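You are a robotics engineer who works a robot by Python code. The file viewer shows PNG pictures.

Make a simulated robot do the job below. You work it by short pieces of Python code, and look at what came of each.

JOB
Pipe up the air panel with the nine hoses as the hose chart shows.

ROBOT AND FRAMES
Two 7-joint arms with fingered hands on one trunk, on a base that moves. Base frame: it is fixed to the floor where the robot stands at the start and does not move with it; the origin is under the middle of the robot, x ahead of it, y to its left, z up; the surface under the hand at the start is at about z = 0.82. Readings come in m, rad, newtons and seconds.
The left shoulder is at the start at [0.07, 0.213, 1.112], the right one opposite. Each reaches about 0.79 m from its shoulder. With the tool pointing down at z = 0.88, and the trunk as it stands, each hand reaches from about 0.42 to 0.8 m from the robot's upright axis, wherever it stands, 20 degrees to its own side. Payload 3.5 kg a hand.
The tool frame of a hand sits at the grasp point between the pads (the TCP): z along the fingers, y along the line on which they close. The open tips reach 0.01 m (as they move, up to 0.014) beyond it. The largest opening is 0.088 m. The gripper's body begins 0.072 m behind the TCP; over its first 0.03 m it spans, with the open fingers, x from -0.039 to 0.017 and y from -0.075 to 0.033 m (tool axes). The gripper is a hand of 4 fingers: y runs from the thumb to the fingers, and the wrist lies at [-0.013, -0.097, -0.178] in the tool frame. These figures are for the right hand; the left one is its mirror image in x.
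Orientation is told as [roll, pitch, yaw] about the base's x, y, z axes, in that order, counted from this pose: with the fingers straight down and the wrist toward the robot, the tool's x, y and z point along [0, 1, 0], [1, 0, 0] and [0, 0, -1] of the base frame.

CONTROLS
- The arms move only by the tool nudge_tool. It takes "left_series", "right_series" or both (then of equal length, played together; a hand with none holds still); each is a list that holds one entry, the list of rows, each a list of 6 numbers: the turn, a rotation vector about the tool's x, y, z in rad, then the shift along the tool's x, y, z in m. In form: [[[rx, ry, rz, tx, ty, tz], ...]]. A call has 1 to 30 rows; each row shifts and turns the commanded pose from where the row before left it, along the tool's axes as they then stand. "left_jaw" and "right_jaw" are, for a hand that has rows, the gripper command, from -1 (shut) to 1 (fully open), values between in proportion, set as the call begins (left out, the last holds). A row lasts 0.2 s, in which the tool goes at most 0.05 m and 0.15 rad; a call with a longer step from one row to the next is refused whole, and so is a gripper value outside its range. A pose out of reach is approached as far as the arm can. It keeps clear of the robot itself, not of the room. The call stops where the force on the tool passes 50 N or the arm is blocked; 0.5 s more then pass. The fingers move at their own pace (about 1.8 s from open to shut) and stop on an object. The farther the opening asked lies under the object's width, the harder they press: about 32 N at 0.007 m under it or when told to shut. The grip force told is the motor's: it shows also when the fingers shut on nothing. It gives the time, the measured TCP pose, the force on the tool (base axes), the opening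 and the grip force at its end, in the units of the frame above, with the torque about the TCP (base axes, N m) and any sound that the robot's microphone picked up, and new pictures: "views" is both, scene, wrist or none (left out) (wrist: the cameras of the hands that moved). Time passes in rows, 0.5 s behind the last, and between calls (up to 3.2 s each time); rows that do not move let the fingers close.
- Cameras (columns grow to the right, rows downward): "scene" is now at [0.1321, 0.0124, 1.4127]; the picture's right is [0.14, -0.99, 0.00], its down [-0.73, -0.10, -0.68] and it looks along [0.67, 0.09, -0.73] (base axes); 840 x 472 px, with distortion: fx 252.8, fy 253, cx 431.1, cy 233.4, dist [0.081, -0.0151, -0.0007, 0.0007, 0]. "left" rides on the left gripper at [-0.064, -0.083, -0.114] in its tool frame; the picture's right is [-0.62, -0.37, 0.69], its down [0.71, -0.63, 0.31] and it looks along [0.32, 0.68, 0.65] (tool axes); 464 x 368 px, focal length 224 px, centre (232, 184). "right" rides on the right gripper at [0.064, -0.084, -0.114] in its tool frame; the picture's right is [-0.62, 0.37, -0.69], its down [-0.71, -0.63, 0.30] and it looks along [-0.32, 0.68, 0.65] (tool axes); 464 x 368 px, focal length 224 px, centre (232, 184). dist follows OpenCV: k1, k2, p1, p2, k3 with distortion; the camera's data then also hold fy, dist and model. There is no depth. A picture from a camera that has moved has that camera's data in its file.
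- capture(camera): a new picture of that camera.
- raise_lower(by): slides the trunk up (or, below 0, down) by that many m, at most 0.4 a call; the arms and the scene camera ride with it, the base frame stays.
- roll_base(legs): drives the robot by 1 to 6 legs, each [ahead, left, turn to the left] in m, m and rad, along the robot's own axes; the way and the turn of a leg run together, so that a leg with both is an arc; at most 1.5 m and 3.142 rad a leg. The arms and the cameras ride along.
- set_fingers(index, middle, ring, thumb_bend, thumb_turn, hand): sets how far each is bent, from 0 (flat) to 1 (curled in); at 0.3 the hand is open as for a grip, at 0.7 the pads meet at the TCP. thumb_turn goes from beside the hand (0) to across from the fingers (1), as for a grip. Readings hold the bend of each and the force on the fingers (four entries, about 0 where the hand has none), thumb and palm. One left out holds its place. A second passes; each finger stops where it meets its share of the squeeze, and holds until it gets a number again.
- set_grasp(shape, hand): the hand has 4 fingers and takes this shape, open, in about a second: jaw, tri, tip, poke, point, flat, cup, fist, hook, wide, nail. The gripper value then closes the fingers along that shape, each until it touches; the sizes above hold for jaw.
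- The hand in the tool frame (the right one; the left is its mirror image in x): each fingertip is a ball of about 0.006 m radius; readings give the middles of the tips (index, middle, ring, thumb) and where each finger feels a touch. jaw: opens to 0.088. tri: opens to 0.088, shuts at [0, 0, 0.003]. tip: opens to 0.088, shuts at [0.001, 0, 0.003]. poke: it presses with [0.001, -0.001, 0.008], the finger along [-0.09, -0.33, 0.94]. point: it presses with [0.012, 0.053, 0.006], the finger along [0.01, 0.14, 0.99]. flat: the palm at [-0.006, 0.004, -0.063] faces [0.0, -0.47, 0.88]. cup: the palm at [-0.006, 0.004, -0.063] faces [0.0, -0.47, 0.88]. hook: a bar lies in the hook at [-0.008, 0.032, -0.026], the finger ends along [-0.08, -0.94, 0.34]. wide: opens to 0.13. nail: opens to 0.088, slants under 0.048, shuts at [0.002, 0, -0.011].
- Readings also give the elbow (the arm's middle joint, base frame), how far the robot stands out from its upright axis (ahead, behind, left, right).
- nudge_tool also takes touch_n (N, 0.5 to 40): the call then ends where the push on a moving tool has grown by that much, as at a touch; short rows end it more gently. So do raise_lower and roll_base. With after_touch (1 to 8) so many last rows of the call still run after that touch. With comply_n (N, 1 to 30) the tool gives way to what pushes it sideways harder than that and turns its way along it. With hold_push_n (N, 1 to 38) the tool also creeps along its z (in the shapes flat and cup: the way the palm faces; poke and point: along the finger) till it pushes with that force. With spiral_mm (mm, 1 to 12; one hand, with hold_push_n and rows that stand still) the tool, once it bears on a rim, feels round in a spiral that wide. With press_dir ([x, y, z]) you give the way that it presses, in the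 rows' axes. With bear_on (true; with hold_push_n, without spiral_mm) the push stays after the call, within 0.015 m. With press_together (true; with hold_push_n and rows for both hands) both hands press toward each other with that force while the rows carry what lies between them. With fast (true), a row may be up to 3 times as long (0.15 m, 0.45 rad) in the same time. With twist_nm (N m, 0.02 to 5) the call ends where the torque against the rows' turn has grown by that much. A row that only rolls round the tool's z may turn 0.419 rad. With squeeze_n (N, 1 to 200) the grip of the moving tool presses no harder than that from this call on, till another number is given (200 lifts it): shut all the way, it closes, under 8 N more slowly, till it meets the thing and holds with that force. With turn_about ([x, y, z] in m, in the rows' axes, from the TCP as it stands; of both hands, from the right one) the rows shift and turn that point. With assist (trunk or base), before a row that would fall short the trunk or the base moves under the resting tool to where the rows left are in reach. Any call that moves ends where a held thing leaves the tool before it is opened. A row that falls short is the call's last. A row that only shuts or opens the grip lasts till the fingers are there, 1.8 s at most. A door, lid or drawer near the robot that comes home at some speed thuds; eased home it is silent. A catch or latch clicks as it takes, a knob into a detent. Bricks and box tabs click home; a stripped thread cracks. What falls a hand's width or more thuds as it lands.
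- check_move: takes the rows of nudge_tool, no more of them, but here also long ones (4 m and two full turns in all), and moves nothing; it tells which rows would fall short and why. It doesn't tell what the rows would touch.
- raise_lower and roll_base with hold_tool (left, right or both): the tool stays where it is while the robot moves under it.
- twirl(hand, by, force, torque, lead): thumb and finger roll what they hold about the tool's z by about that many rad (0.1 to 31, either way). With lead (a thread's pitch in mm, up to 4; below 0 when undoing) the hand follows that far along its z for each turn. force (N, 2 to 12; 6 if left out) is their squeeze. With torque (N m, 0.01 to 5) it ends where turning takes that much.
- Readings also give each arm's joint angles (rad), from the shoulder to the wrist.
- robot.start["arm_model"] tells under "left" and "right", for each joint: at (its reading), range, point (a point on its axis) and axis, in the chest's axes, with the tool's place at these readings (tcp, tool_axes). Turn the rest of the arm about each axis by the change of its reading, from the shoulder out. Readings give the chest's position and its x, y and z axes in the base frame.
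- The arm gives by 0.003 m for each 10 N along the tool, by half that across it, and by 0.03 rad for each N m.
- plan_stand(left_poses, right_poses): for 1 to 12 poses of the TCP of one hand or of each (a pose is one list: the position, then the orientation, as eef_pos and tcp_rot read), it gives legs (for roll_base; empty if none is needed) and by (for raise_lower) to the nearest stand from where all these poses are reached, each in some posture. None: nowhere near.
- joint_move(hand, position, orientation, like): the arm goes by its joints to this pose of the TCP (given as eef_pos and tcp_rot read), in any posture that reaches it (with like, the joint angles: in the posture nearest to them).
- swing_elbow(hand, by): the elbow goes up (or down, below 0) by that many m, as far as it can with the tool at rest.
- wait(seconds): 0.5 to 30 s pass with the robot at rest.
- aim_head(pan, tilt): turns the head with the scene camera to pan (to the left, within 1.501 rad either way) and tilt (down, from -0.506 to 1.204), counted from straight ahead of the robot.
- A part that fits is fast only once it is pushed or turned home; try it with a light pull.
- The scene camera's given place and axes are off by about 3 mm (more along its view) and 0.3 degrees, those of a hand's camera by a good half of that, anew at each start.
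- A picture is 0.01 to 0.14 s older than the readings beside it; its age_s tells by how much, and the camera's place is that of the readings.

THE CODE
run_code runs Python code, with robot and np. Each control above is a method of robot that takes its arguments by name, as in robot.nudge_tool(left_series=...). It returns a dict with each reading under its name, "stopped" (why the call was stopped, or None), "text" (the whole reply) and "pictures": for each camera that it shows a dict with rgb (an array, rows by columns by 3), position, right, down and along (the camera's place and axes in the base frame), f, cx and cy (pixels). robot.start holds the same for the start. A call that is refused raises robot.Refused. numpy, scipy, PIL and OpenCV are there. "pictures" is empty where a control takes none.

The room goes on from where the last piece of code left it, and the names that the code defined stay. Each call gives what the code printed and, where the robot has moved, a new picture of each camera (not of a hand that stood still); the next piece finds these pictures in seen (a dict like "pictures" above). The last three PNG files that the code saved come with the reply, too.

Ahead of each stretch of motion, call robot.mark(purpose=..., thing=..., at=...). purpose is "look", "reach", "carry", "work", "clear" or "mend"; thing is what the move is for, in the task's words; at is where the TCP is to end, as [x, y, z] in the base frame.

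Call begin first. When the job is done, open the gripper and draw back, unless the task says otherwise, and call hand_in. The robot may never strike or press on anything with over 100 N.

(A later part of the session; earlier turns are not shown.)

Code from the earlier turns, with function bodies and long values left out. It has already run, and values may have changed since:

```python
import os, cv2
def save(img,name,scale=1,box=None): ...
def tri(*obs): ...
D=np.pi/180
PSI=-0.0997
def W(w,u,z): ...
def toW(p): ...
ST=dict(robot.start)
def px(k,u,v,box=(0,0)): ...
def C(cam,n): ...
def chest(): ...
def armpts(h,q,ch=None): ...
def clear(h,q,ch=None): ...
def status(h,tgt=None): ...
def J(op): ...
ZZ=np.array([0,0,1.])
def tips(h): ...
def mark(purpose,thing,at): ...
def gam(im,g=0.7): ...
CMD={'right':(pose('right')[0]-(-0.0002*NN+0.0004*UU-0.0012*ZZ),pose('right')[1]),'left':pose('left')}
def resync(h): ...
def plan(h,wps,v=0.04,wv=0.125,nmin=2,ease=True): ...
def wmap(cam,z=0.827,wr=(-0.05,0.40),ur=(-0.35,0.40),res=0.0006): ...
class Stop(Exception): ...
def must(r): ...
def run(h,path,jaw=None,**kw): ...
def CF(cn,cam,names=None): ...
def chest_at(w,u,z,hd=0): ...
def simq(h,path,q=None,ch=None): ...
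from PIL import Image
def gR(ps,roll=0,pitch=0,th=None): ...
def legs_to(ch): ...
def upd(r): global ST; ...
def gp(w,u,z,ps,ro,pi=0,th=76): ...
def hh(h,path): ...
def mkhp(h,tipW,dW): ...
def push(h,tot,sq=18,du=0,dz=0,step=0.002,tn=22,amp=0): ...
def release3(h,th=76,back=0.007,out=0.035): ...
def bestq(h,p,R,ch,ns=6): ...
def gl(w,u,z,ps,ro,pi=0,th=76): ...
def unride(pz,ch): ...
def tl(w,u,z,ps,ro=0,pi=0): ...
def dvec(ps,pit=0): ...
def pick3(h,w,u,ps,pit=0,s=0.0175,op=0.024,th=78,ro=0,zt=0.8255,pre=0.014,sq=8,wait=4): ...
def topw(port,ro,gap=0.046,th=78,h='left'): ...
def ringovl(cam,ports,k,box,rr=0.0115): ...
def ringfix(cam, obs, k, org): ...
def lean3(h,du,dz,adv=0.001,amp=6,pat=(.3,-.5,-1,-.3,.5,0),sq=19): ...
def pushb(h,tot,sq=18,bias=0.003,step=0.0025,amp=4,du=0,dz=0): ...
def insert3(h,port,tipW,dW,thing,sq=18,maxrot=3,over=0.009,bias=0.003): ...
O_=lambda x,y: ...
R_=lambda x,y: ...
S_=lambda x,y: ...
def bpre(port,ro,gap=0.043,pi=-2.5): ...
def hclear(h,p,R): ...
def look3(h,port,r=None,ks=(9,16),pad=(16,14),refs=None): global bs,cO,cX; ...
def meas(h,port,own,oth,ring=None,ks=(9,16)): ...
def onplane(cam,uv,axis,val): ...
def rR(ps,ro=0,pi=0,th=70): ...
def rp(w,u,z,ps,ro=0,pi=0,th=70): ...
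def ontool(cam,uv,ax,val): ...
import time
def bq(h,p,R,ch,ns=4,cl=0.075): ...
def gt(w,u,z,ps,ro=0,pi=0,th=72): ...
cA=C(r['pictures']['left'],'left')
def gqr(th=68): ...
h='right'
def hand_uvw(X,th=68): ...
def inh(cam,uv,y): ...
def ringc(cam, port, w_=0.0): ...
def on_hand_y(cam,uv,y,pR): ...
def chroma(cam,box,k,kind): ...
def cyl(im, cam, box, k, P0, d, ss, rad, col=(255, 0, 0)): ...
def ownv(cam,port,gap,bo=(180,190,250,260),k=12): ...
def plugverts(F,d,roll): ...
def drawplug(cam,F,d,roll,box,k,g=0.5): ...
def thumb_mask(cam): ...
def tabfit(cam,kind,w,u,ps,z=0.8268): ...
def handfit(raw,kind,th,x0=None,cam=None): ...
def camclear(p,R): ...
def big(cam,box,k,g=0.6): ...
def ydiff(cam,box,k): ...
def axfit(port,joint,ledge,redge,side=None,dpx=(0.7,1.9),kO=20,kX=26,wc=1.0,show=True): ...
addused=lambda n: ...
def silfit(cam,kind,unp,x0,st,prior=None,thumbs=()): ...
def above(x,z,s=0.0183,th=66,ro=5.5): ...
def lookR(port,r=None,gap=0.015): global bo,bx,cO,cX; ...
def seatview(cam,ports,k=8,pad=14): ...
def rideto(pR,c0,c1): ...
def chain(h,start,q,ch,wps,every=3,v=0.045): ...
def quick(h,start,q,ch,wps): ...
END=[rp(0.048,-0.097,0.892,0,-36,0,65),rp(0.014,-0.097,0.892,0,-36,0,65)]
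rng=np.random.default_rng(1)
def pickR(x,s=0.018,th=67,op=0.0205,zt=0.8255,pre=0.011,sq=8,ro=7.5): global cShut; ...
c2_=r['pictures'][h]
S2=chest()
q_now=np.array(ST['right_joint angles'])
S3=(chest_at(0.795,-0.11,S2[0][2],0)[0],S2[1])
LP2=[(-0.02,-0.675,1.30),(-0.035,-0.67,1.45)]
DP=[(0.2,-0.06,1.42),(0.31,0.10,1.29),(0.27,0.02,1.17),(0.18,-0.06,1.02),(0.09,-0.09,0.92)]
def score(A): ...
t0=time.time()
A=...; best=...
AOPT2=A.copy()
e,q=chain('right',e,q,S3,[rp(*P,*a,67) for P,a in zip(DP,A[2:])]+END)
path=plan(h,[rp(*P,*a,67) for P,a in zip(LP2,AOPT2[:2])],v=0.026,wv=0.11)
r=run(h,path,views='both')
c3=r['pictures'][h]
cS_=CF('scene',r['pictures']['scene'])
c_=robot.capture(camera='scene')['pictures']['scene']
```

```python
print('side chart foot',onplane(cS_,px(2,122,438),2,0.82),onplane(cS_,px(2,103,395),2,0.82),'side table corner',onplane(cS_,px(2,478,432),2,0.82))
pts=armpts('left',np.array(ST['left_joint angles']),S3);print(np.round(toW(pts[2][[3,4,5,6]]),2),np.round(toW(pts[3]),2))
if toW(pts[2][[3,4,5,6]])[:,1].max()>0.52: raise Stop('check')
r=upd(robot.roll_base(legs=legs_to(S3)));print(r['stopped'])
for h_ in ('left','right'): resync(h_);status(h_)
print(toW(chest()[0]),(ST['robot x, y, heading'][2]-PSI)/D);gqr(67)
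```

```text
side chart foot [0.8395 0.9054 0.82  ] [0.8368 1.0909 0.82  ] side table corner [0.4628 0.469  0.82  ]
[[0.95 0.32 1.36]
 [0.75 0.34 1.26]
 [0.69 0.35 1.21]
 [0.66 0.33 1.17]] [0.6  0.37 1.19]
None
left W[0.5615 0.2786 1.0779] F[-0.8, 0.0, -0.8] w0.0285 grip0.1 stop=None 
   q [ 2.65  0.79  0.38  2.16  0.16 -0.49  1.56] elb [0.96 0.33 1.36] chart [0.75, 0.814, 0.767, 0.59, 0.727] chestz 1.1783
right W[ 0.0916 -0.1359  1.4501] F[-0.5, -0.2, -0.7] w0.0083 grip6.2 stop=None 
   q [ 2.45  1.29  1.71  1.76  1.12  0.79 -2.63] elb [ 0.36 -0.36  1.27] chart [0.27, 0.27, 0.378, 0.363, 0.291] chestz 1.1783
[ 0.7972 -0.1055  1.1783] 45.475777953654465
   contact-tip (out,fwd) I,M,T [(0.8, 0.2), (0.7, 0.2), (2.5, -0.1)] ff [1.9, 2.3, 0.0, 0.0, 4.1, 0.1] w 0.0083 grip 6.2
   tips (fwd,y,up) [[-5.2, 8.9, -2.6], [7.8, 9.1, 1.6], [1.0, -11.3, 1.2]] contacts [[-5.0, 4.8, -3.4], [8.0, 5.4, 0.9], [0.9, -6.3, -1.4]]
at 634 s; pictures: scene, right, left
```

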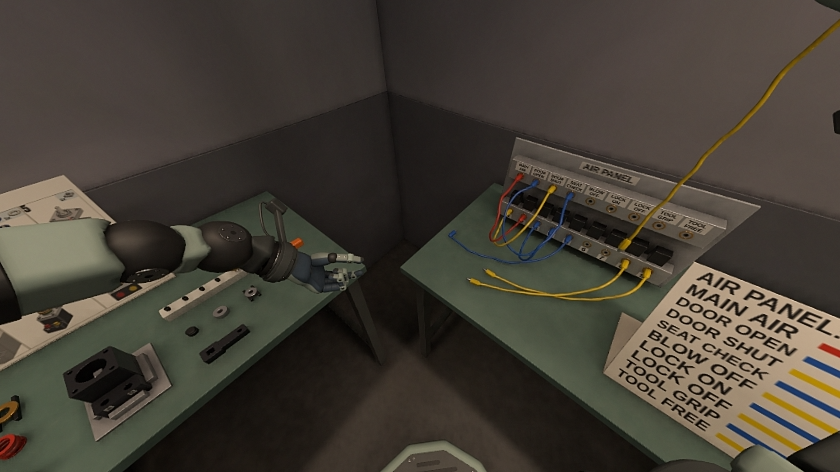

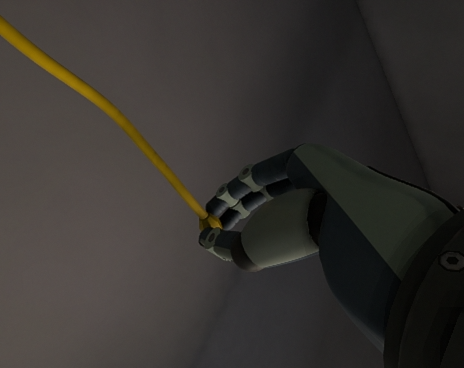

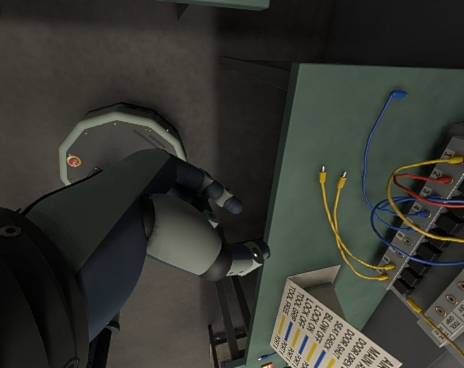

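```python
S3=chest();q_now=np.array(ST['right_joint angles'])
DP=[(0.22,-0.03,1.42),(0.32,0.165,1.295),(0.31,0.08,1.235),(0.275,-0.005,1.175),(0.18,-0.07,1.065),(0.09,-0.095,0.945)]
A=np.array([[-9,49,65],[20,25,58],[20,15,45],[15,5,35],[10,-10,20],[0,-32,6]],float)
def score(A):
    e,q,m2,r2=quick('right',CMD['right'],q_now,S3,[rp(*P,*a,67) for P,a in zip(DP,A)]+END)
    return min(m2,.25)-0.07*r2-0.012*np.maximum(0,[60,58,45,35,18]-A[:5,2]).sum()-0.004*np.maximum(0,A[2:,0]-5).sum()-2*max(0,0.1-min(clear('right',q,S3)[:3])),m2
best=score(A);print(best);t0=time.time()
while time.time()-t0<40:
    B=A.copy();i=rng.integers(5);j=min(5,i+rng.integers(1,4));B[i:j]+=rng.normal(0,6,3);s=score(B)
    if s[0]>best[0]: best,A=s,B
print(best,np.round(A));AOPT3=A.copy();DW=[rp(*P,*a,67) for P,a in zip(DP,A)]
e,q=chain('right',CMD['right'],q_now,S3,DW+END);print(min(hh('right',DW)))
```

```text
(np.float64(-0.29057164819481107), np.float64(0.029977365134459907))
(np.float64(-0.14358739856176783), np.float64(0.0009708364332487764)) [[-15.  23.  61.]
 [  3.  11.  60.]
 [  1. -15.  45.]
 [ -1. -16.  41.]
 [  1. -23.  32.]
 [  0. -32.   6.]]
  rows 28 hand clear 0.071
2 [ 2.51  1.24  1.8   1.98  1.37  0.55 -2.28] e0.000 m0.09 elb [ 0.36 -0.35  1.28] chart [0.284, 0.284, 0.411, 0.373, 0.319]
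5 [ 2.47  1.08  1.79  2.16  1.39  0.5  -1.96] e0.000 m0.07 elb [ 0.35 -0.32  1.31] chart [0.301, 0.301, 0.428, 0.395, 0.349]
8 [ 2.4   0.74  1.62  2.2   1.45  0.7  -1.61] e0.000 m0.02 elb [ 0.36 -0.22  1.35] chart [0.338, 0.338, 0.453, 0.433, 0.392]
11 [ 2.57  0.48  1.28  2.17  1.45  0.55 -1.27] e0.000 m0.02 elb [ 0.41 -0.18  1.4 ] chart [0.401, 0.409, 0.471, 0.427, 0.41]
14 [ 2.77  0.4   1.05  2.24  1.45  0.18 -1.1 ] e0.000 m0.02 elb [ 0.45 -0.19  1.43] chart [0.431, 0.459, 0.461, 0.344, 0.39]
17 [ 2.78  0.75  0.86  2.49  1.44  0.34 -1.15] e0.000 m0.02 elb [ 0.4  -0.27  1.39] chart [0.384, 0.387, 0.354, 0.218, 0.287]
20 [ 2.63  1.14  0.68  2.27  1.27  0.54 -1.7 ] e0.000 m0.20 elb [ 0.35 -0.33  1.29] chart [0.283, 0.274, 0.235, 0.129, 0.175]
23 [ 2.34  1.08  0.63  1.72  1.01  0.16 -2.07] e0.000 m0.46 elb [ 0.33 -0.3   1.27] chart [0.253, 0.178, 0.136, 0.107, 0.092]
26 [ 1.88  0.78  0.61  0.98  0.8  -0.3  -2.26] e0.000 m0.67 elb [ 0.31 -0.19  1.22] chart [0.205, 0.127, 0.133, 0.136, 0.097]
27 [ 1.83  0.73  0.6   0.85  0.78 -0.38 -2.28] e0.000 m0.69 elb [ 0.31 -0.18  1.21] chart [0.199, 0.127, 0.139, 0.143, 0.105]
0.25
at 634 s; pictures: none, as the robot has not moved
```

```python
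def score(A):
    e,q,m2,r2=quick('right',CMD['right'],q_now,S3,[rp(*P,*a,67) for P,a in zip(DP,A)]+END)
    return 4*min(m2,.2)-0.07*r2-0.01*np.maximum(0,[60,55,40,28,15]-A[:5,2]).sum()-0.003*np.maximum(0,A[2:,0]-5).sum()-2*max(0,0.1-min(clear('right',q,S3)[:3])),m2
outs=[]
for A in (np.array([[-9,49,65],[38,25,55],[38,10,40],[39,-6,24],[29,-14,12],[0,-34,3]],float),np.array([[-9,49,65],[15,45,55],[10,35,35],[10,20,20],[10,0,10],[0,-30,3]],float)):
    best=score(A);t0=time.time()
    while time.time()-t0<35:
        B=A.copy();i=rng.integers(5);j=min(5,i+rng.integers(1,4));B[i:j]+=rng.normal(0,5,3);s=score(B)
        if s[0]>best[0]: best,A=s,B
    print(best,np.round(A).tolist());outs.append((best[0],A))
A=max(outs,key=lambda o:o[0])[1];AOPT3=A.copy();DW=[rp(*P,*a,67) for P,a in zip(DP,A)]
e,q=chain('right',CMD['right'],q_now,S3,DW+END)
```

```text
(np.float64(0.4630575914359406), np.float64(0.20416001511632834)) [[2.0, 29.0, 63.0], [13.0, 21.0, 60.0], [30.0, 20.0, 40.0], [25.0, 15.0, 28.0], [5.0, 2.0, 18.0], [0.0, -34.0, 3.0]]
(np.float64(0.4885785227589905), np.float64(0.20116142379069646)) [[-3.0, 47.0, 60.0], [3.0, 45.0, 59.0], [18.0, 47.0, 41.0], [16.0, 41.0, 29.0], [5.0, 31.0, 25.0], [0.0, -30.0, 3.0]]
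  rows 36 hand clear 0.023
2 [ 2.48  1.43  1.79  1.86  1.08  0.44 -2.61] e0.000 m0.39 elb [ 0.37 -0.39  1.24] chart [0.262, 0.262, 0.381, 0.362, 0.293]
5 [ 2.45  1.54  1.8   1.94  0.89  0.08 -2.55] e0.000 m0.45 elb [ 0.38 -0.4   1.21] chart [0.255, 0.255, 0.367, 0.356, 0.286]
8 [ 2.36  1.58  1.71  2.02  0.57 -0.14 -2.46] e0.000 m0.49 elb [ 0.38 -0.41  1.2 ] chart [0.251, 0.251, 0.336, 0.34, 0.279]
11 [ 2.22  1.41  1.58  2.24  0.35  0.25 -2.41] e0.000 m0.27 elb [ 0.35 -0.37  1.22] chart [0.242, 0.242, 0.32, 0.339, 0.311]
14 [ 2.    1.25  1.45  2.29  0.04  0.43 -2.55] e0.000 m0.22 elb [ 0.33 -0.32  1.22] chart [0.223, 0.223, 0.286, 0.331, 0.336]
17 [ 1.94  1.66  1.41  2.3   0.01 -0.15 -2.36] e0.000 m0.21 elb [ 0.38 -0.41  1.17] chart [0.244, 0.22, 0.22, 0.23, 0.244]
20 [ 1.9   1.96  1.42  2.27  0.22 -0.34 -2.35] e0.000 m0.24 elb [ 0.45 -0.47  1.15] chart [0.29, 0.205, 0.177, 0.166, 0.166]
23 [ 1.81  1.96  1.28  2.09  0.2  -0.25 -2.51] e0.000 m0.42 elb [ 0.45 -0.47  1.15] chart [0.292, 0.155, 0.113, 0.073, 0.086]
26 [ 1.75  1.77  1.47  1.99  0.62 -0.06 -2.45] e0.000 m0.53 elb [ 0.41 -0.44  1.17] chart [0.263, 0.152, 0.103, 0.057, 0.073]
29 [ 1.75  1.49  1.55  1.8   1.06  0.11 -2.35] e0.000 m0.41 elb [ 0.35 -0.38  1.19] chart [0.224, 0.156, 0.103, 0.071, 0.072]
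32 [ 1.7   1.12  1.45  1.35  1.27  0.18 -2.38] e0.000 m0.20 elb [ 0.31 -0.28  1.19] chart [0.191, 0.133, 0.117, 0.108, 0.074]
35 [ 1.59  0.78  1.32  0.6   1.13 -0.05 -2.74] e0.000 m0.26 elb [ 0.3  -0.18  1.17] chart [0.175, 0.115, 0.14, 0.143, 0.105]
at 634 s; pictures: none, as the robot has not moved
```

```python
A=outs[0][1].copy();A[4]=[7,-3,17];AOPT3=A.copy();DW=[rp(*P,*a,67) for P,a in zip(DP,A)]
e,q=chain('right',CMD['right'],q_now,S3,DW+END)
path=plan(h,DW[:2],v=0.034,wv=0.12);r=run(h,path,views='both');must(r);gqr(67)
cS_=CF('scene',r['pictures']['scene']);save(wmap(cS_,0.826,(0.0,0.45),(-0.25,0.40),0.0007),'b.png');save(gam(r['pictures'][h]['rgb'],0.7),'a.png',2)
cA=C(robot.capture(camera='left')['pictures']['left'],'left');save(gam(cA['rgb'],0.7),'c.png',2.5)
```

```text
rows 31 hand clear 0.062
2 [ 2.5   1.39  1.79  1.88  1.15  0.45 -2.57] e0.000 m0.31 elb [ 0.37 -0.38  1.25] chart [0.266, 0.266, 0.39, 0.365, 0.299]
5 [ 2.46  1.47  1.82  1.98  0.99  0.1  -2.51] e0.000 m0.47 elb [ 0.37 -0.39  1.23] chart [0.259, 0.259, 0.383, 0.365, 0.298]
8 [ 2.37  1.37  1.75  2.17  0.84  0.2  -2.34] e0.000 m0.34 elb [ 0.36 -0.37  1.24] chart [0.257, 0.257, 0.379, 0.374, 0.314]
11 [ 2.22  1.09  1.64  2.27  0.75  0.57 -2.21] e0.000 m0.25 elb [ 0.33 -0.29  1.28] chart [0.262, 0.262, 0.386, 0.396, 0.357]
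14 [ 2.12  1.31  1.63  2.31  0.63  0.22 -2.23] e0.000 m0.21 elb [ 0.34 -0.34  1.23] chart [0.238, 0.238, 0.329, 0.338, 0.308]
17 [ 2.14  1.67  1.65  2.32  0.78 -0.19 -2.23] e0.000 m0.20 elb [ 0.39 -0.42  1.18] chart [0.25, 0.25, 0.267, 0.251, 0.228]
20 [ 2.07  1.72  1.62  2.24  1.02 -0.08 -2.25] e0.000 m0.27 elb [ 0.4  -0.43  1.17] chart [0.254, 0.254, 0.22, 0.161, 0.177]
23 [ 1.96  1.54  1.52  2.01  1.17  0.14 -2.24] e0.000 m0.30 elb [ 0.36 -0.39  1.19] chart [0.235, 0.214, 0.163, 0.102, 0.123]
26 [ 1.84  1.2   1.39  1.56  1.29  0.19 -2.29] e0.000 m0.17 elb [ 0.32 -0.3   1.21] chart [0.206, 0.16, 0.128, 0.102, 0.084]
29 [ 1.64  0.87  1.26  0.83  1.11 -0.01 -2.61] e0.000 m0.35 elb [ 0.3  -0.2   1.18] chart [0.177, 0.112, 0.133, 0.136, 0.096]
30 [ 1.62  0.78  1.22  0.63  1.1  -0.1  -2.69] e0.000 m0.32 elb [ 0.3  -0.18  1.18] chart [0.177, 0.117, 0.141, 0.143, 0.105]
right W[ 0.1774 -0.0772  1.4354] F[-0.5, 0.1, -0.4] w0.0000 grip1.6 stop=stopped in row 7 (right hand): the held thing left the tool; the commanded pose is now the measured one err [-145.  -241.4  139.8] 0.386 
   q [ 2.52  1.44  1.78  1.96  1.08  0.25 -2.52] elb [ 0.37 -0.39  1.24] chart [0.263, 0.263, 0.388, 0.365, 0.299] chestz 1.1783
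   >> heard: thud
   >> stopped in row 7 (right hand): the held thing left the tool; the commanded pose is now the measured one
Traceback (most recent call last):
  File "code332", line 4, in <module>
    path=plan(h,DW[:2],v=0.034,wv=0.12);r=run(h,path,views='both');must(r);gqr(67)
                                                                   ~~~~^^^
  File "code32", line 4, in must
    if r['stopped']: raise Stop(r['stopped'])
                     ^^^^^^^^^^^^^^^^^^^^^^^^
Stop: stopped in row 7 (right hand): the held thing left the tool; the commanded pose is now the measured one
at 637 s; pictures: scene, right
```

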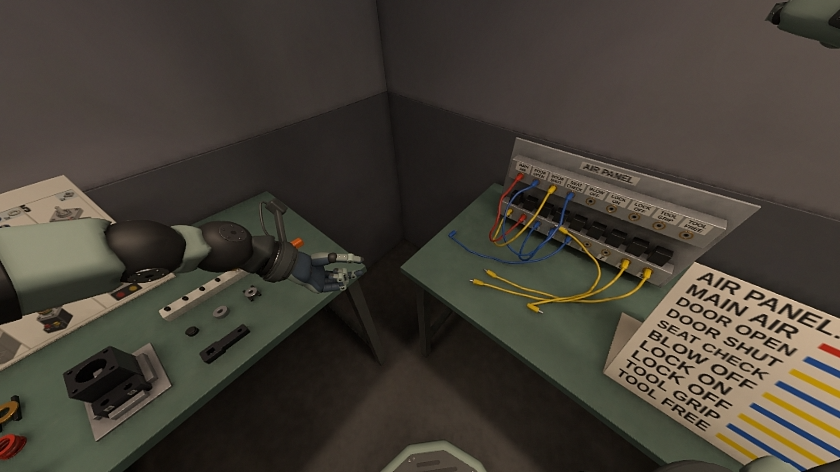

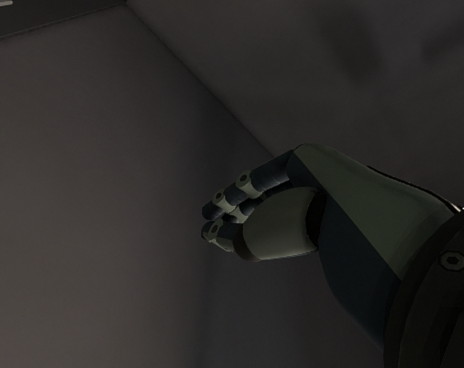

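```python
cS_=CF('scene',robot.capture(camera='scene')['pictures']['scene'],['T5','T6','T7','T8','T9']);cA=C(robot.capture(camera='left')['pictures']['left'],'left')
save(big(cS_,(430,150,700,340),5,0.8),'a.png');save(wmap(cS_,0.826,(-0.1,0.42),(-0.3,0.40),0.0007),'b.png');save(big(cA,(280,80,464,330),5,0.7),'c.png')
```

```text
refs ['T5', 'T6', 'T7', 'T8', 'T9'] camfix scene [ 0.  -0.1  0.2  0.5 -0.6 -0.1] [ 0.09  0.11  0.08 -0.05  0.02 -0.01  0.07 -0.02 -0.21 -0.04]
at 637 s; pictures: a.png, b.png, c.png
```

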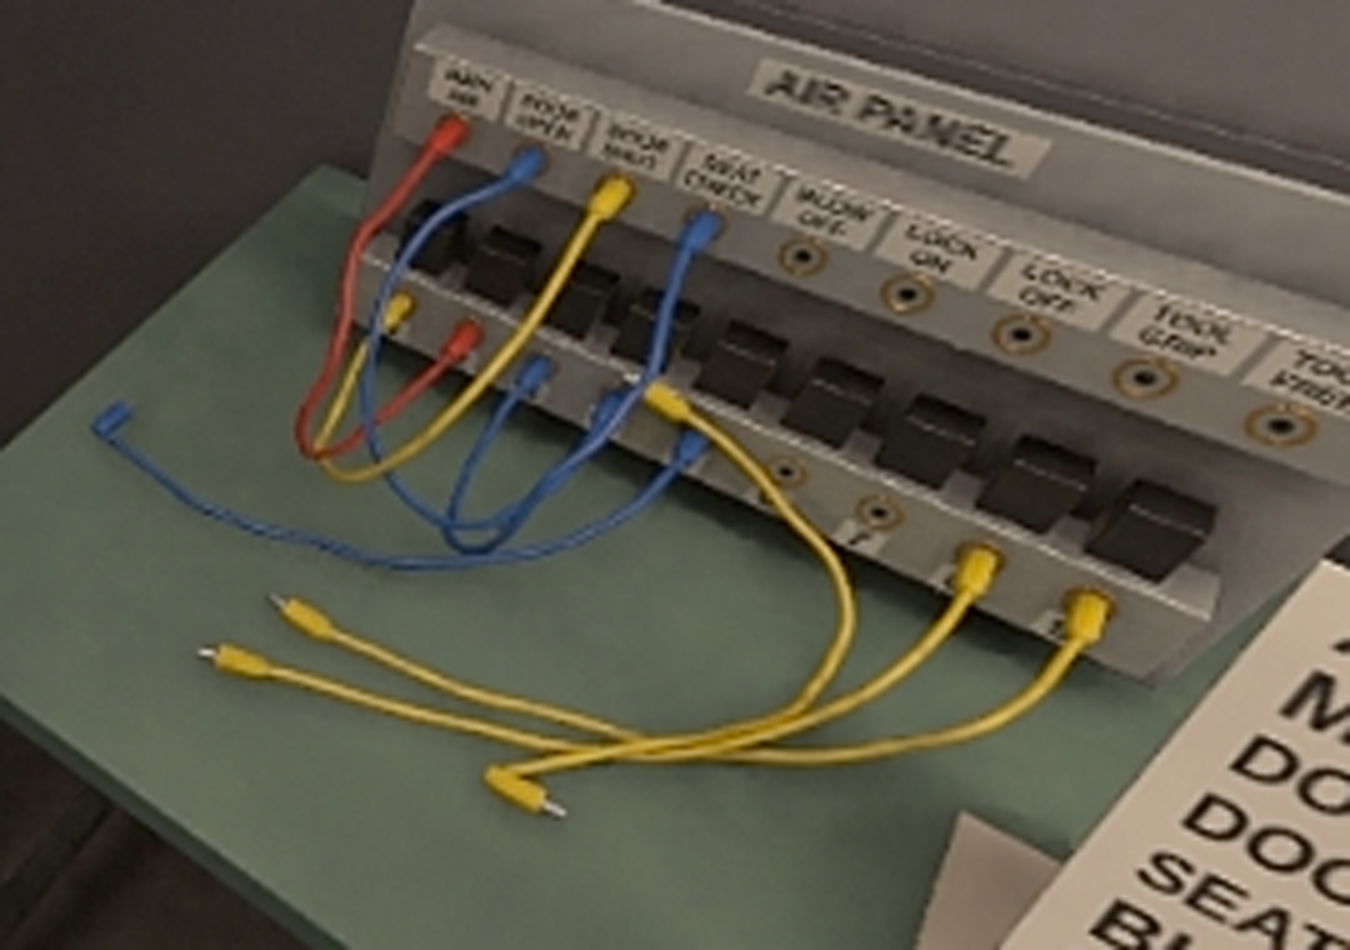

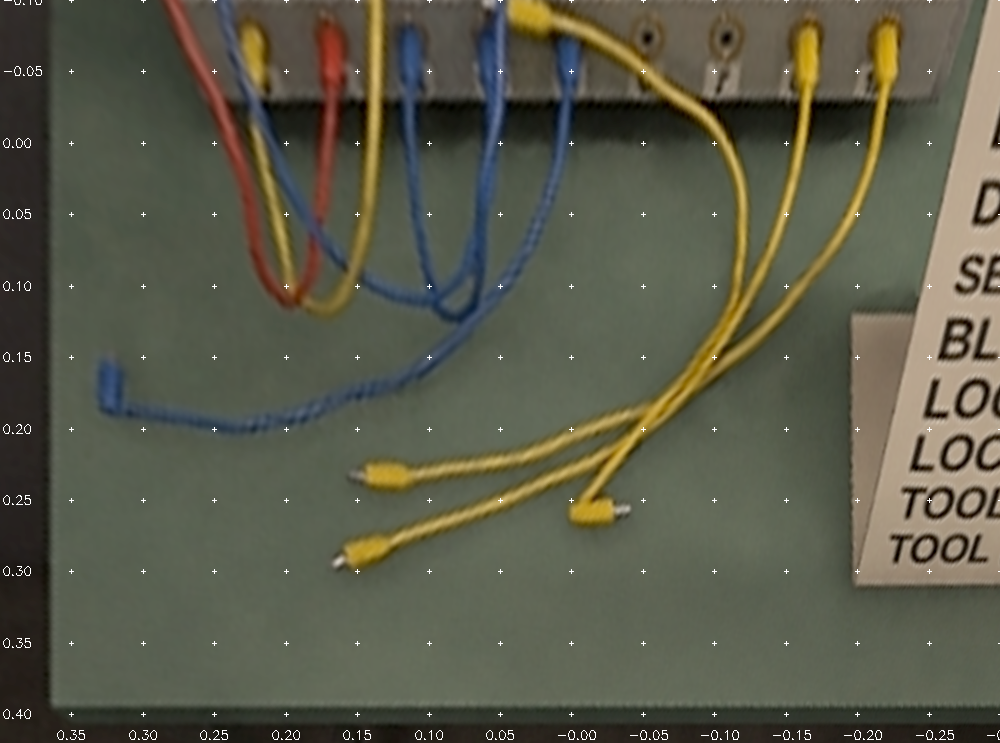

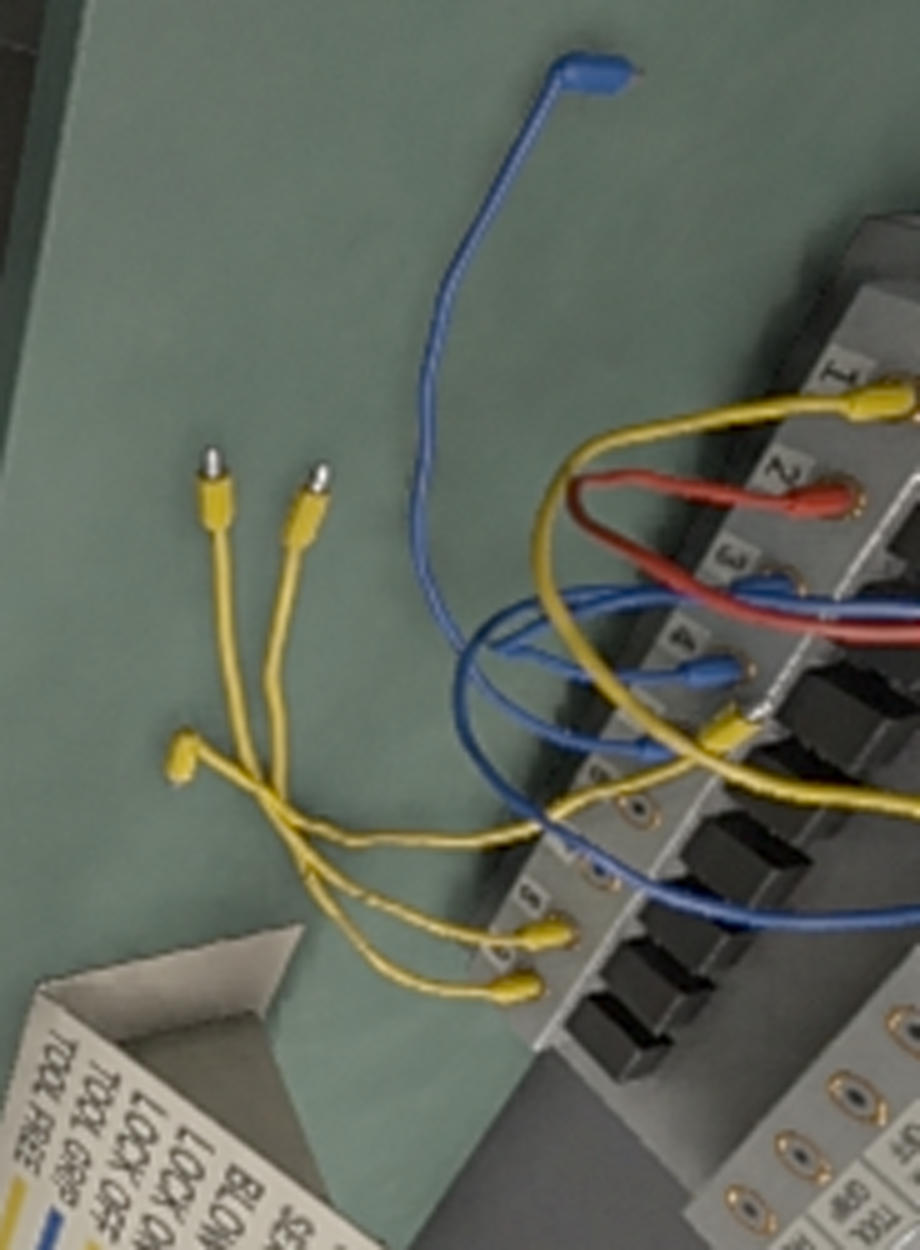

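```python
S_=lambda u,v:px(5,u,v,(430,150));L_=lambda u,v:px(5,u,v,(280,80))
cA2=CF('left',robot.capture(camera='left')['pictures']['left'])
for n,a_,b_ in [('pin tip B',(625,378),(765,712)),('joint B',(688,412),(703,752)),('A joint',(495,775),(193,740))]:
    X,e=tri((cS_,*S_(*a_)),(cA2,*L_(*b_)));print(n,toW(X),e)
sc=[(688,412),(730,452),(780,503),(825,550),(848,600),(845,645),(815,695),(780,720),(720,738),(640,750),(560,763),(500,775)]
lc=[(703,752),(660,772),(590,793),(540,826),(480,840),(400,840),(345,838),(300,818),(250,785),(193,740)]
def polymatch(c1,p1,c2,p2):
    P2=np.array(p2,float);t=np.linspace(0,len(P2)-1,400);Q=np.stack([np.interp(t,np.arange(len(P2)),P2[:,i]) for i in (0,1)],1);out=[]
    for a_ in p1:
        R_=[tri((c1,*a_),(c2,*q_)) for q_ in Q[::3]];es=[np.max(np.abs(e)) for X,e in R_];i=int(np.argmin(es));out.append(toW(R_[i][0]));print(np.round(out[-1],4),round(es[i],4))
    return np.array(out)
HP=polymatch(cS_,[S_(*x) for x in sc],cA2,[L_(*x) for x in lc])
```

```text
  refs ['T7', 'T8', 'T9', 'P6'] camfix left [ 0.1 -0.5  0.1  2.1 -0.  -2.8] [ 0.05 -0.12 -0.02 -0.06  0.08  0.05 -0.09 -0.02]
pin tip B [0.0178 0.0497 0.9205] [0.0008, 0.0008]
joint B [0.0106 0.01   0.907 ] [0.0016, 0.0016]
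A joint [ 0.2588 -0.0029  0.8294] [0.0014, 0.0014]
[0.0106 0.01   0.907 ] 0.0016
[ 0.0068 -0.0195  0.891 ] 0.0005
[ 0.0055 -0.0565  0.8684] 0.0002
[ 0.0179 -0.0883  0.8604] 0.0002
[ 0.032  -0.1107  0.8457] 0.0003
[ 0.0541 -0.1204  0.8332] 0.0002
[ 0.0928 -0.1187  0.8254] 0.0004
[ 0.1227 -0.109   0.8256] 0.0002
[ 0.156  -0.0879  0.8257] 0.0
[ 0.1944 -0.057   0.8296] 0.0003
[ 0.2299 -0.0272  0.828 ] 0.0002
[ 0.2563 -0.005   0.8276] 0.0009
at 637 s; pictures: none, as the robot has not moved
```

```python
resync('right');q_now=np.array(ST['right_joint angles'])
def thumbpose(w,u,z,ps=135,ro=17,th=80,t=None):
    R=gR(ps,ro,0,th);t=np.array([0,-0.029,0.002]) if t is None else np.array(t);return (W(w,u,z)-R@t,R)
for mid in [[rp(0.19,-0.04,1.25,-15,25,35,67),rp(0.22,-0.02,1.03,-35,15,5,80)],[rp(0.17,-0.03,1.25,-5,30,30,67),rp(0.2,-0.02,1.03,-25,18,0,85)]]:
    wps=mid+[thumbpose(0.243,-0.031,0.87)];e,q=chain('right',CMD['right'],q_now,S3,wps)
arc=[thumbpose(0.2588-0.03*np.cos(a_*D),-0.003+0.03*np.sin(a_*D),0.8305) for a_ in range(-60,-200,-20)]
print(simq('right',arc,q),[hclear('right',*x)[0] for x in arc])
pk=gp(0.27,0.006,0.829,143,0,0,80)
e,q=chain('right',pk,simq('right',[pk],q)[0],S3,[gp(0.29,-0.03,0.92,155,0,10,80),gp(0.33,-0.14,1.11,180,0,40,80),gp(0.34,-0.05,0.95,150,0,15,80),gp(0.335,0.12,0.835,115,0,0,80)],v=0.03)
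```

```text
rows 18 hand clear 0.11
2 [ 2.42  1.52  1.69  2.18  1.11  0.34 -2.15] e0.000 m0.33 elb [ 0.37 -0.4   1.21] chart [0.252, 0.252, 0.331, 0.283, 0.25]
5 [ 2.29  1.56  1.57  2.33  1.13  0.44 -1.74] e0.000 m0.19 elb [ 0.37 -0.4   1.2 ] chart [0.246, 0.246, 0.278, 0.207, 0.231]
8 [ 2.16  1.51  1.44  2.36  1.16  0.52 -1.33] e0.000 m0.15 elb [ 0.36 -0.39  1.2 ] chart [0.238, 0.238, 0.244, 0.179, 0.236]
11 [ 2.01  1.46  1.31  2.25  1.06  0.49 -1.12] e0.000 m0.26 elb [ 0.35 -0.37  1.2 ] chart [0.227, 0.221, 0.201, 0.165, 0.226]
14 [ 1.85  1.31  1.21  1.97  0.97  0.27 -1.01] e0.000 m0.49 elb [ 0.33 -0.33  1.2 ] chart [0.208, 0.162, 0.155, 0.15, 0.209]
17 [ 1.72  1.17  1.15  1.7   0.91  0.03 -0.97] e0.000 m0.56 elb [ 0.31 -0.29  1.19] chart [0.189, 0.122, 0.13, 0.133, 0.199]
  rows 19 hand clear 0.091
2 [ 2.39  1.55  1.68  2.06  0.97  0.18 -2.28] e0.000 m0.45 elb [ 0.37 -0.4   1.21] chart [0.251, 0.251, 0.322, 0.288, 0.242]
5 [ 2.26  1.66  1.54  2.11  0.82  0.09 -2.08] e0.000 m0.41 elb [ 0.39 -0.42  1.18] chart [0.248, 0.248, 0.248, 0.211, 0.197]
8 [ 2.16  1.66  1.43  2.15  0.84  0.15 -1.78] e0.000 m0.36 elb [ 0.39 -0.42  1.18] chart [0.245, 0.235, 0.201, 0.162, 0.192]
11 [ 2.05  1.63  1.3   2.11  0.8   0.14 -1.52] e0.000 m0.41 elb [ 0.38 -0.41  1.18] chart [0.24, 0.19, 0.153, 0.134, 0.185]
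14 [ 1.93  1.43  1.18  1.98  0.86  0.16 -1.22] e0.000 m0.53 elb [ 0.35 -0.37  1.19] chart [0.22, 0.152, 0.133, 0.13, 0.188]
17 [ 1.78  1.19  1.1   1.74  0.88  0.05 -0.98] e0.000 m0.58 elb [ 0.32 -0.3   1.19] chart [0.195, 0.126, 0.129, 0.132, 0.197]
18 [ 1.76  1.16  1.09  1.7   0.88  0.02 -0.96] e0.000 m0.58 elb [ 0.31 -0.29  1.19] chart [0.192, 0.123, 0.13, 0.133, 0.199]
(array([ 1.649 ,  1.0802,  1.0792,  1.7955,  0.7836,  0.168 , -0.8363]), 0.68, 0.11, 0.0) [0.118, 0.112, 0.111, 0.114, 0.121, 0.13, 0.141]
  rows 27 hand clear 0.077
2 [ 1.76  1.51  1.13  2.04  0.65 -0.02 -1.28] e0.000 m0.47 elb [ 0.36 -0.38  1.17] chart [0.221, 0.126, 0.11, 0.11, 0.18]
5 [ 1.92  1.62  1.28  1.99  0.97 -0.43 -1.34] e0.000 m0.49 elb [ 0.38 -0.41  1.17] chart [0.238, 0.149, 0.102, 0.102, 0.177]
8 [ 2.03  1.62  1.43  1.85  1.34 -0.76 -1.48] e0.000 m0.12 elb [ 0.38 -0.41  1.18] chart [0.242, 0.189, 0.124, 0.114, 0.189]
11 [ 2.95  1.31  0.22  1.59  1.45 -1.29 -1.87] e0.021 m0.02 elb [ 0.37 -0.38  1.25] chart [0.272, 0.187, 0.115, 0.106, 0.18]
14 [ 2.51  1.73  1.06  1.92  1.44 -0.72 -1.41] e0.000 m0.03 elb [ 0.39 -0.42  1.15] chart [0.237, 0.194, 0.133, 0.128, 0.203]
17 [ 2.46  1.84  0.9   2.19  1.14 -0.29 -1.22] e0.000 m0.33 elb [ 0.41 -0.43  1.12] chart [0.238, 0.178, 0.139, 0.134, 0.208]
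20 [ 2.39  1.54  0.51  2.33  0.66  0.27 -0.93] e0.000 m0.19 elb [ 0.37 -0.39  1.18] chart [0.229, 0.182, 0.174, 0.17, 0.243]
23 [ 2.03  0.85  0.54  2.23  0.43  0.68 -0.32] e0.000 m0.29 elb [ 0.31 -0.22  1.25] chart [0.225, 0.209, 0.232, 0.233, 0.305]
26 [1.88 0.47 0.69 2.01 0.76 0.7  0.23] e0.000 m0.50 elb [ 0.33 -0.1   1.24] chart [0.249, 0.249, 0.296, 0.293, 0.365]
at 637 s; pictures: none, as the robot has not moved
```

```python
wps=[rp(0.17,-0.03,1.25,-5,30,30,67),rp(0.2,-0.02,1.03,-25,18,0,85),thumbpose(0.243,-0.031,0.862)]
mark('mend','yellow hose for port 7',wps[-1][0]);r=run('right',plan('right',wps,v=0.045),jaw=J(0.046),views='wrist');must(r)
print(ST['right_fingertips'],np.round(toW(tips('right')),4).tolist())
cB=C(r['pictures']['right'],'right');save(gam(cB['rgb'],0.7),'a.png',2.5);save(wmap(cB,0.8268,(0.17,0.31),(-0.10,0.08),0.0002),'b.png')
```

```text
right W[ 0.2205 -0.0114  0.8572] F[-1.1, -0.5, 0.0] w0.0452 grip0.1 stop=None err [-2.2 -0.2  1.8] 0.008 
   q [ 1.78  1.16  1.04  1.7   0.84  0.03 -0.96] elb [ 0.32 -0.29  1.19] chart [0.191, 0.12, 0.127, 0.13, 0.196] chestz 1.1776
[[0.007, 0.0288, 0.003], [-0.0066, 0.0291, 0.0037], [-0.0211, -0.0059, -0.0453], [-0.0003, -0.0305, 0.0017]] [[0.2065, 0.0129, 0.8472], [0.1976, 0.003, 0.8443], [0.1962, -0.0273, 0.8983], [0.2416, -0.0324, 0.8643]]
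at 642 s; pictures: scene, right, a.png, b.png
```

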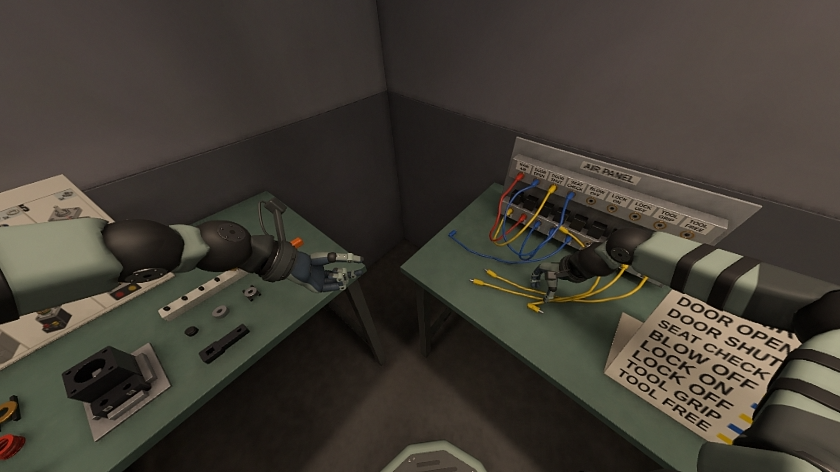

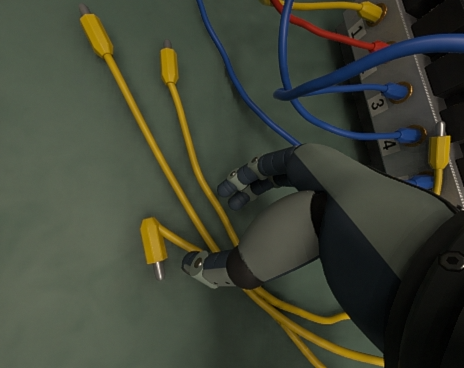

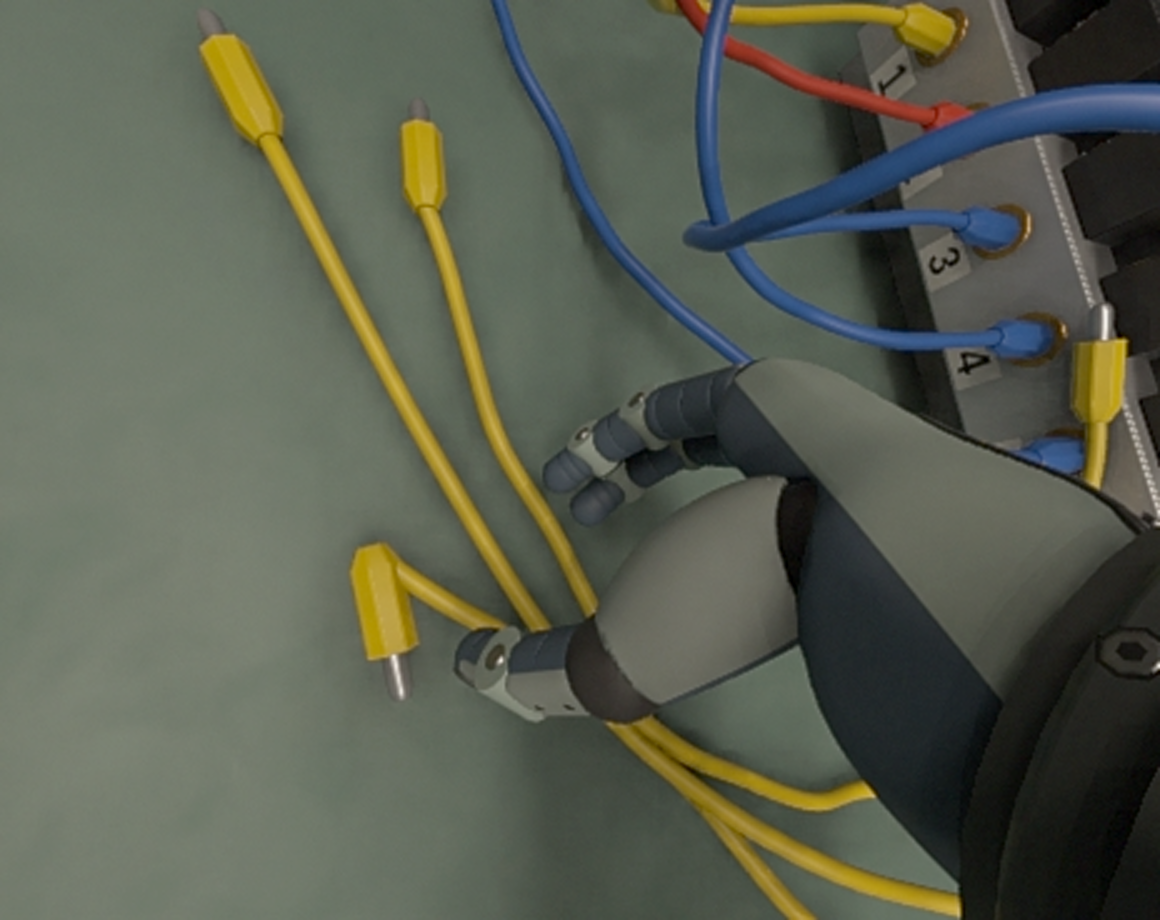

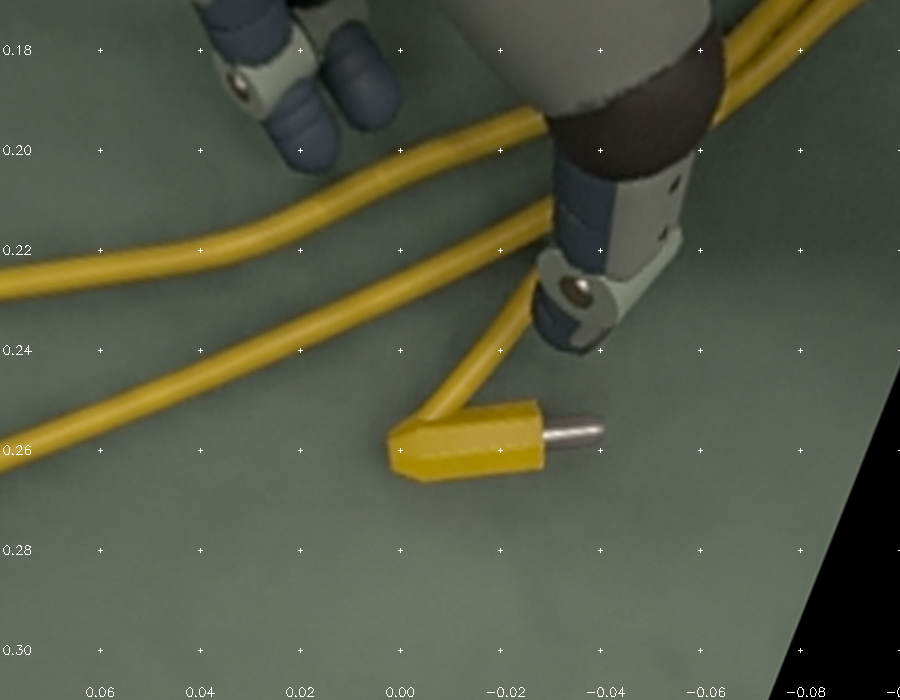

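```python
tt=ST['right_fingertips'][3];tp_=lambda w,u,z,ps=132:thumbpose(w,u,z,ps,-16,80,tt)
p_=tp_(0.2405,-0.0345,0.83);print(np.round(toW(np.array(ST['right_fingertips'])@p_[1].T+p_[0]),3).tolist(),hclear('right',*p_))
path=plan('right',[tp_(0.2405,-0.0345,0.846)],v=0.015);print(simq('right',path))
must(run('right',path));print(np.round(toW(tips('right')),4).tolist())
e=tips('right')[3]-W(0.2405,-0.0345,0);e[2]=0;t_=tp_(0.2405,-0.0345,0.8275);t_=(t_[0]-0.6*e,t_[1])
path=plan('right',[t_],v=0.004,ease=False);path.append((path[-1][0]+0.0012*ZZ,t_[1]));r=run('right',path,touch_n=3,after_touch=1,views='wrist');print(np.round(toW(tips('right')),4).tolist(),ST['right_finger forces'])
cB=C(r['pictures']['right'],'right');save(big(cB,(130,180,270,320),6),'a.png')
```

```text
[[0.203, 0.009, 0.846], [0.193, 0.0, 0.843], [0.213, -0.048, 0.878], [0.24, -0.035, 0.83]] (0.075, 0.166)
(array([ 1.5659,  1.4784,  0.9368,  2.0315, -0.0086,  0.4404, -1.3835]), 0.48, 0.092, 0.0)
right W[ 0.2177 -0.0162  0.8574] F[0.3, -0.7, 0.1] w0.0448 grip0.1 stop=None err [-1.4 -1.   1.3] 0.002 
   q [ 1.59  1.48  0.92  2.03 -0.    0.43 -1.38] elb [ 0.36 -0.38  1.16] chart [0.213, 0.103, 0.091, 0.09, 0.16] chestz 1.1779
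[[0.2018, 0.0082, 0.8636], [0.192, -0.0009, 0.8608], [0.2112, -0.0488, 0.8952], [0.2391, -0.0355, 0.8473]]
right W[ 0.2173 -0.0126  0.8387] F[-0.5, 0.5, 1.1] w0.0448 grip0.2 stop=None err [-2.6  2.  -0.1] 0.003 
   q [ 1.54  1.44  0.88  1.99 -0.1   0.43 -1.4 ] elb [ 0.35 -0.37  1.16] chart [0.206, 0.095, 0.084, 0.086, 0.157] chestz 1.1779
[[0.2013, 0.0118, 0.8449], [0.1916, 0.0027, 0.8421], [0.2107, -0.0451, 0.8765], [0.2387, -0.0319, 0.8287]] [0.0, 0.0, 0.0, 0.0, 1.0, 0.0]
at 645 s; pictures: scene, right, a.png
```

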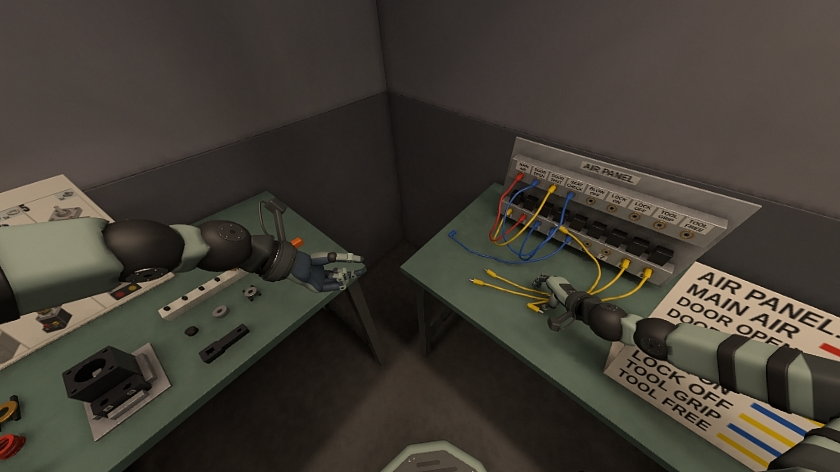

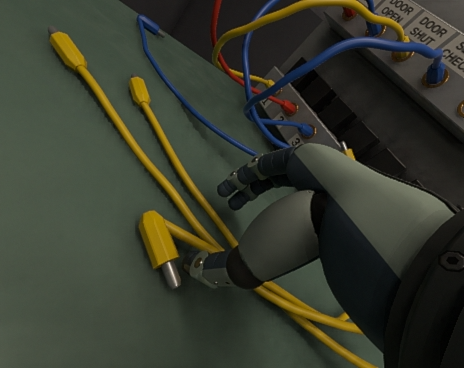

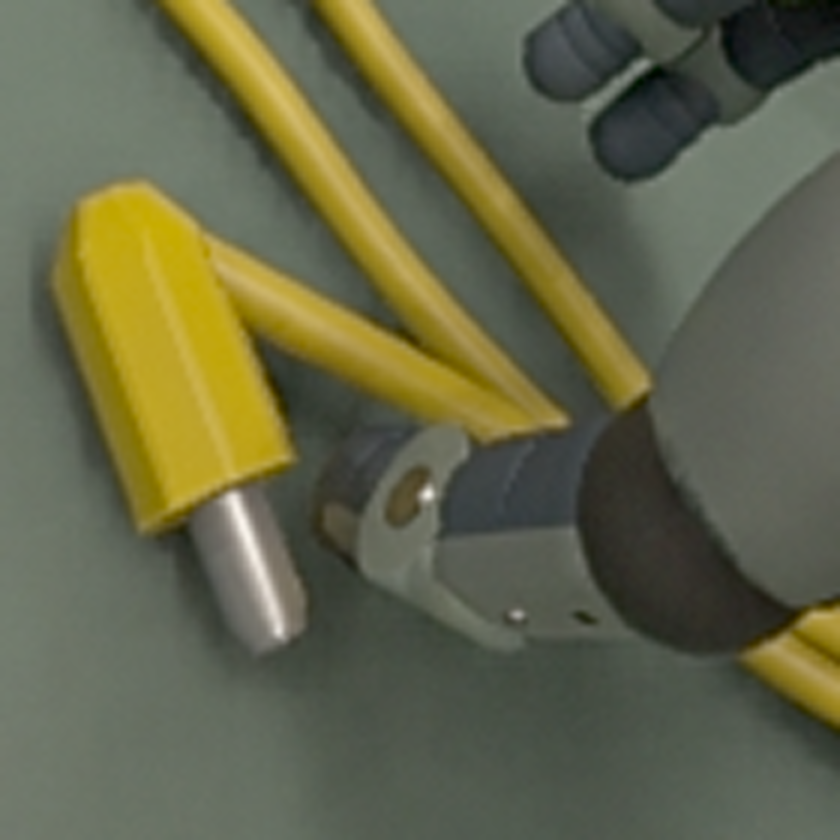

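```python
import inspect
cs=robot.capture(camera='scene')['pictures']['scene'];cr=robot.capture(camera='right')['pictures']['right'];cl=robot.capture(camera='left')['pictures']['left']
save(cs['rgb'],'a.png',2);save(gam(cr['rgb'],0.7),'b.png',2.4)
Image.fromarray(wmap(C(cs,'scene'),wr=(-0.05,0.42),ur=(-0.30,0.40),res=0.0006)).save('c.png')
status('right');print(toW(tips('right')))
```

```text
right W[ 0.2173 -0.0126  0.8387] F[-0.5, 0.5, 1.1] w0.0448 grip0.2 stop=None 
   q [ 1.54  1.44  0.88  1.99 -0.1   0.43 -1.4 ] elb [ 0.35 -0.37  1.16] chart [0.206, 0.095, 0.084, 0.086, 0.157] chestz 1.1779
[[ 0.2013  0.0118  0.8449]
 [ 0.1916  0.0027  0.8421]
 [ 0.2107 -0.0451  0.8765]
 [ 0.2387 -0.0319  0.8287]]
at 645 s; pictures: a.png, b.png, c.png
```

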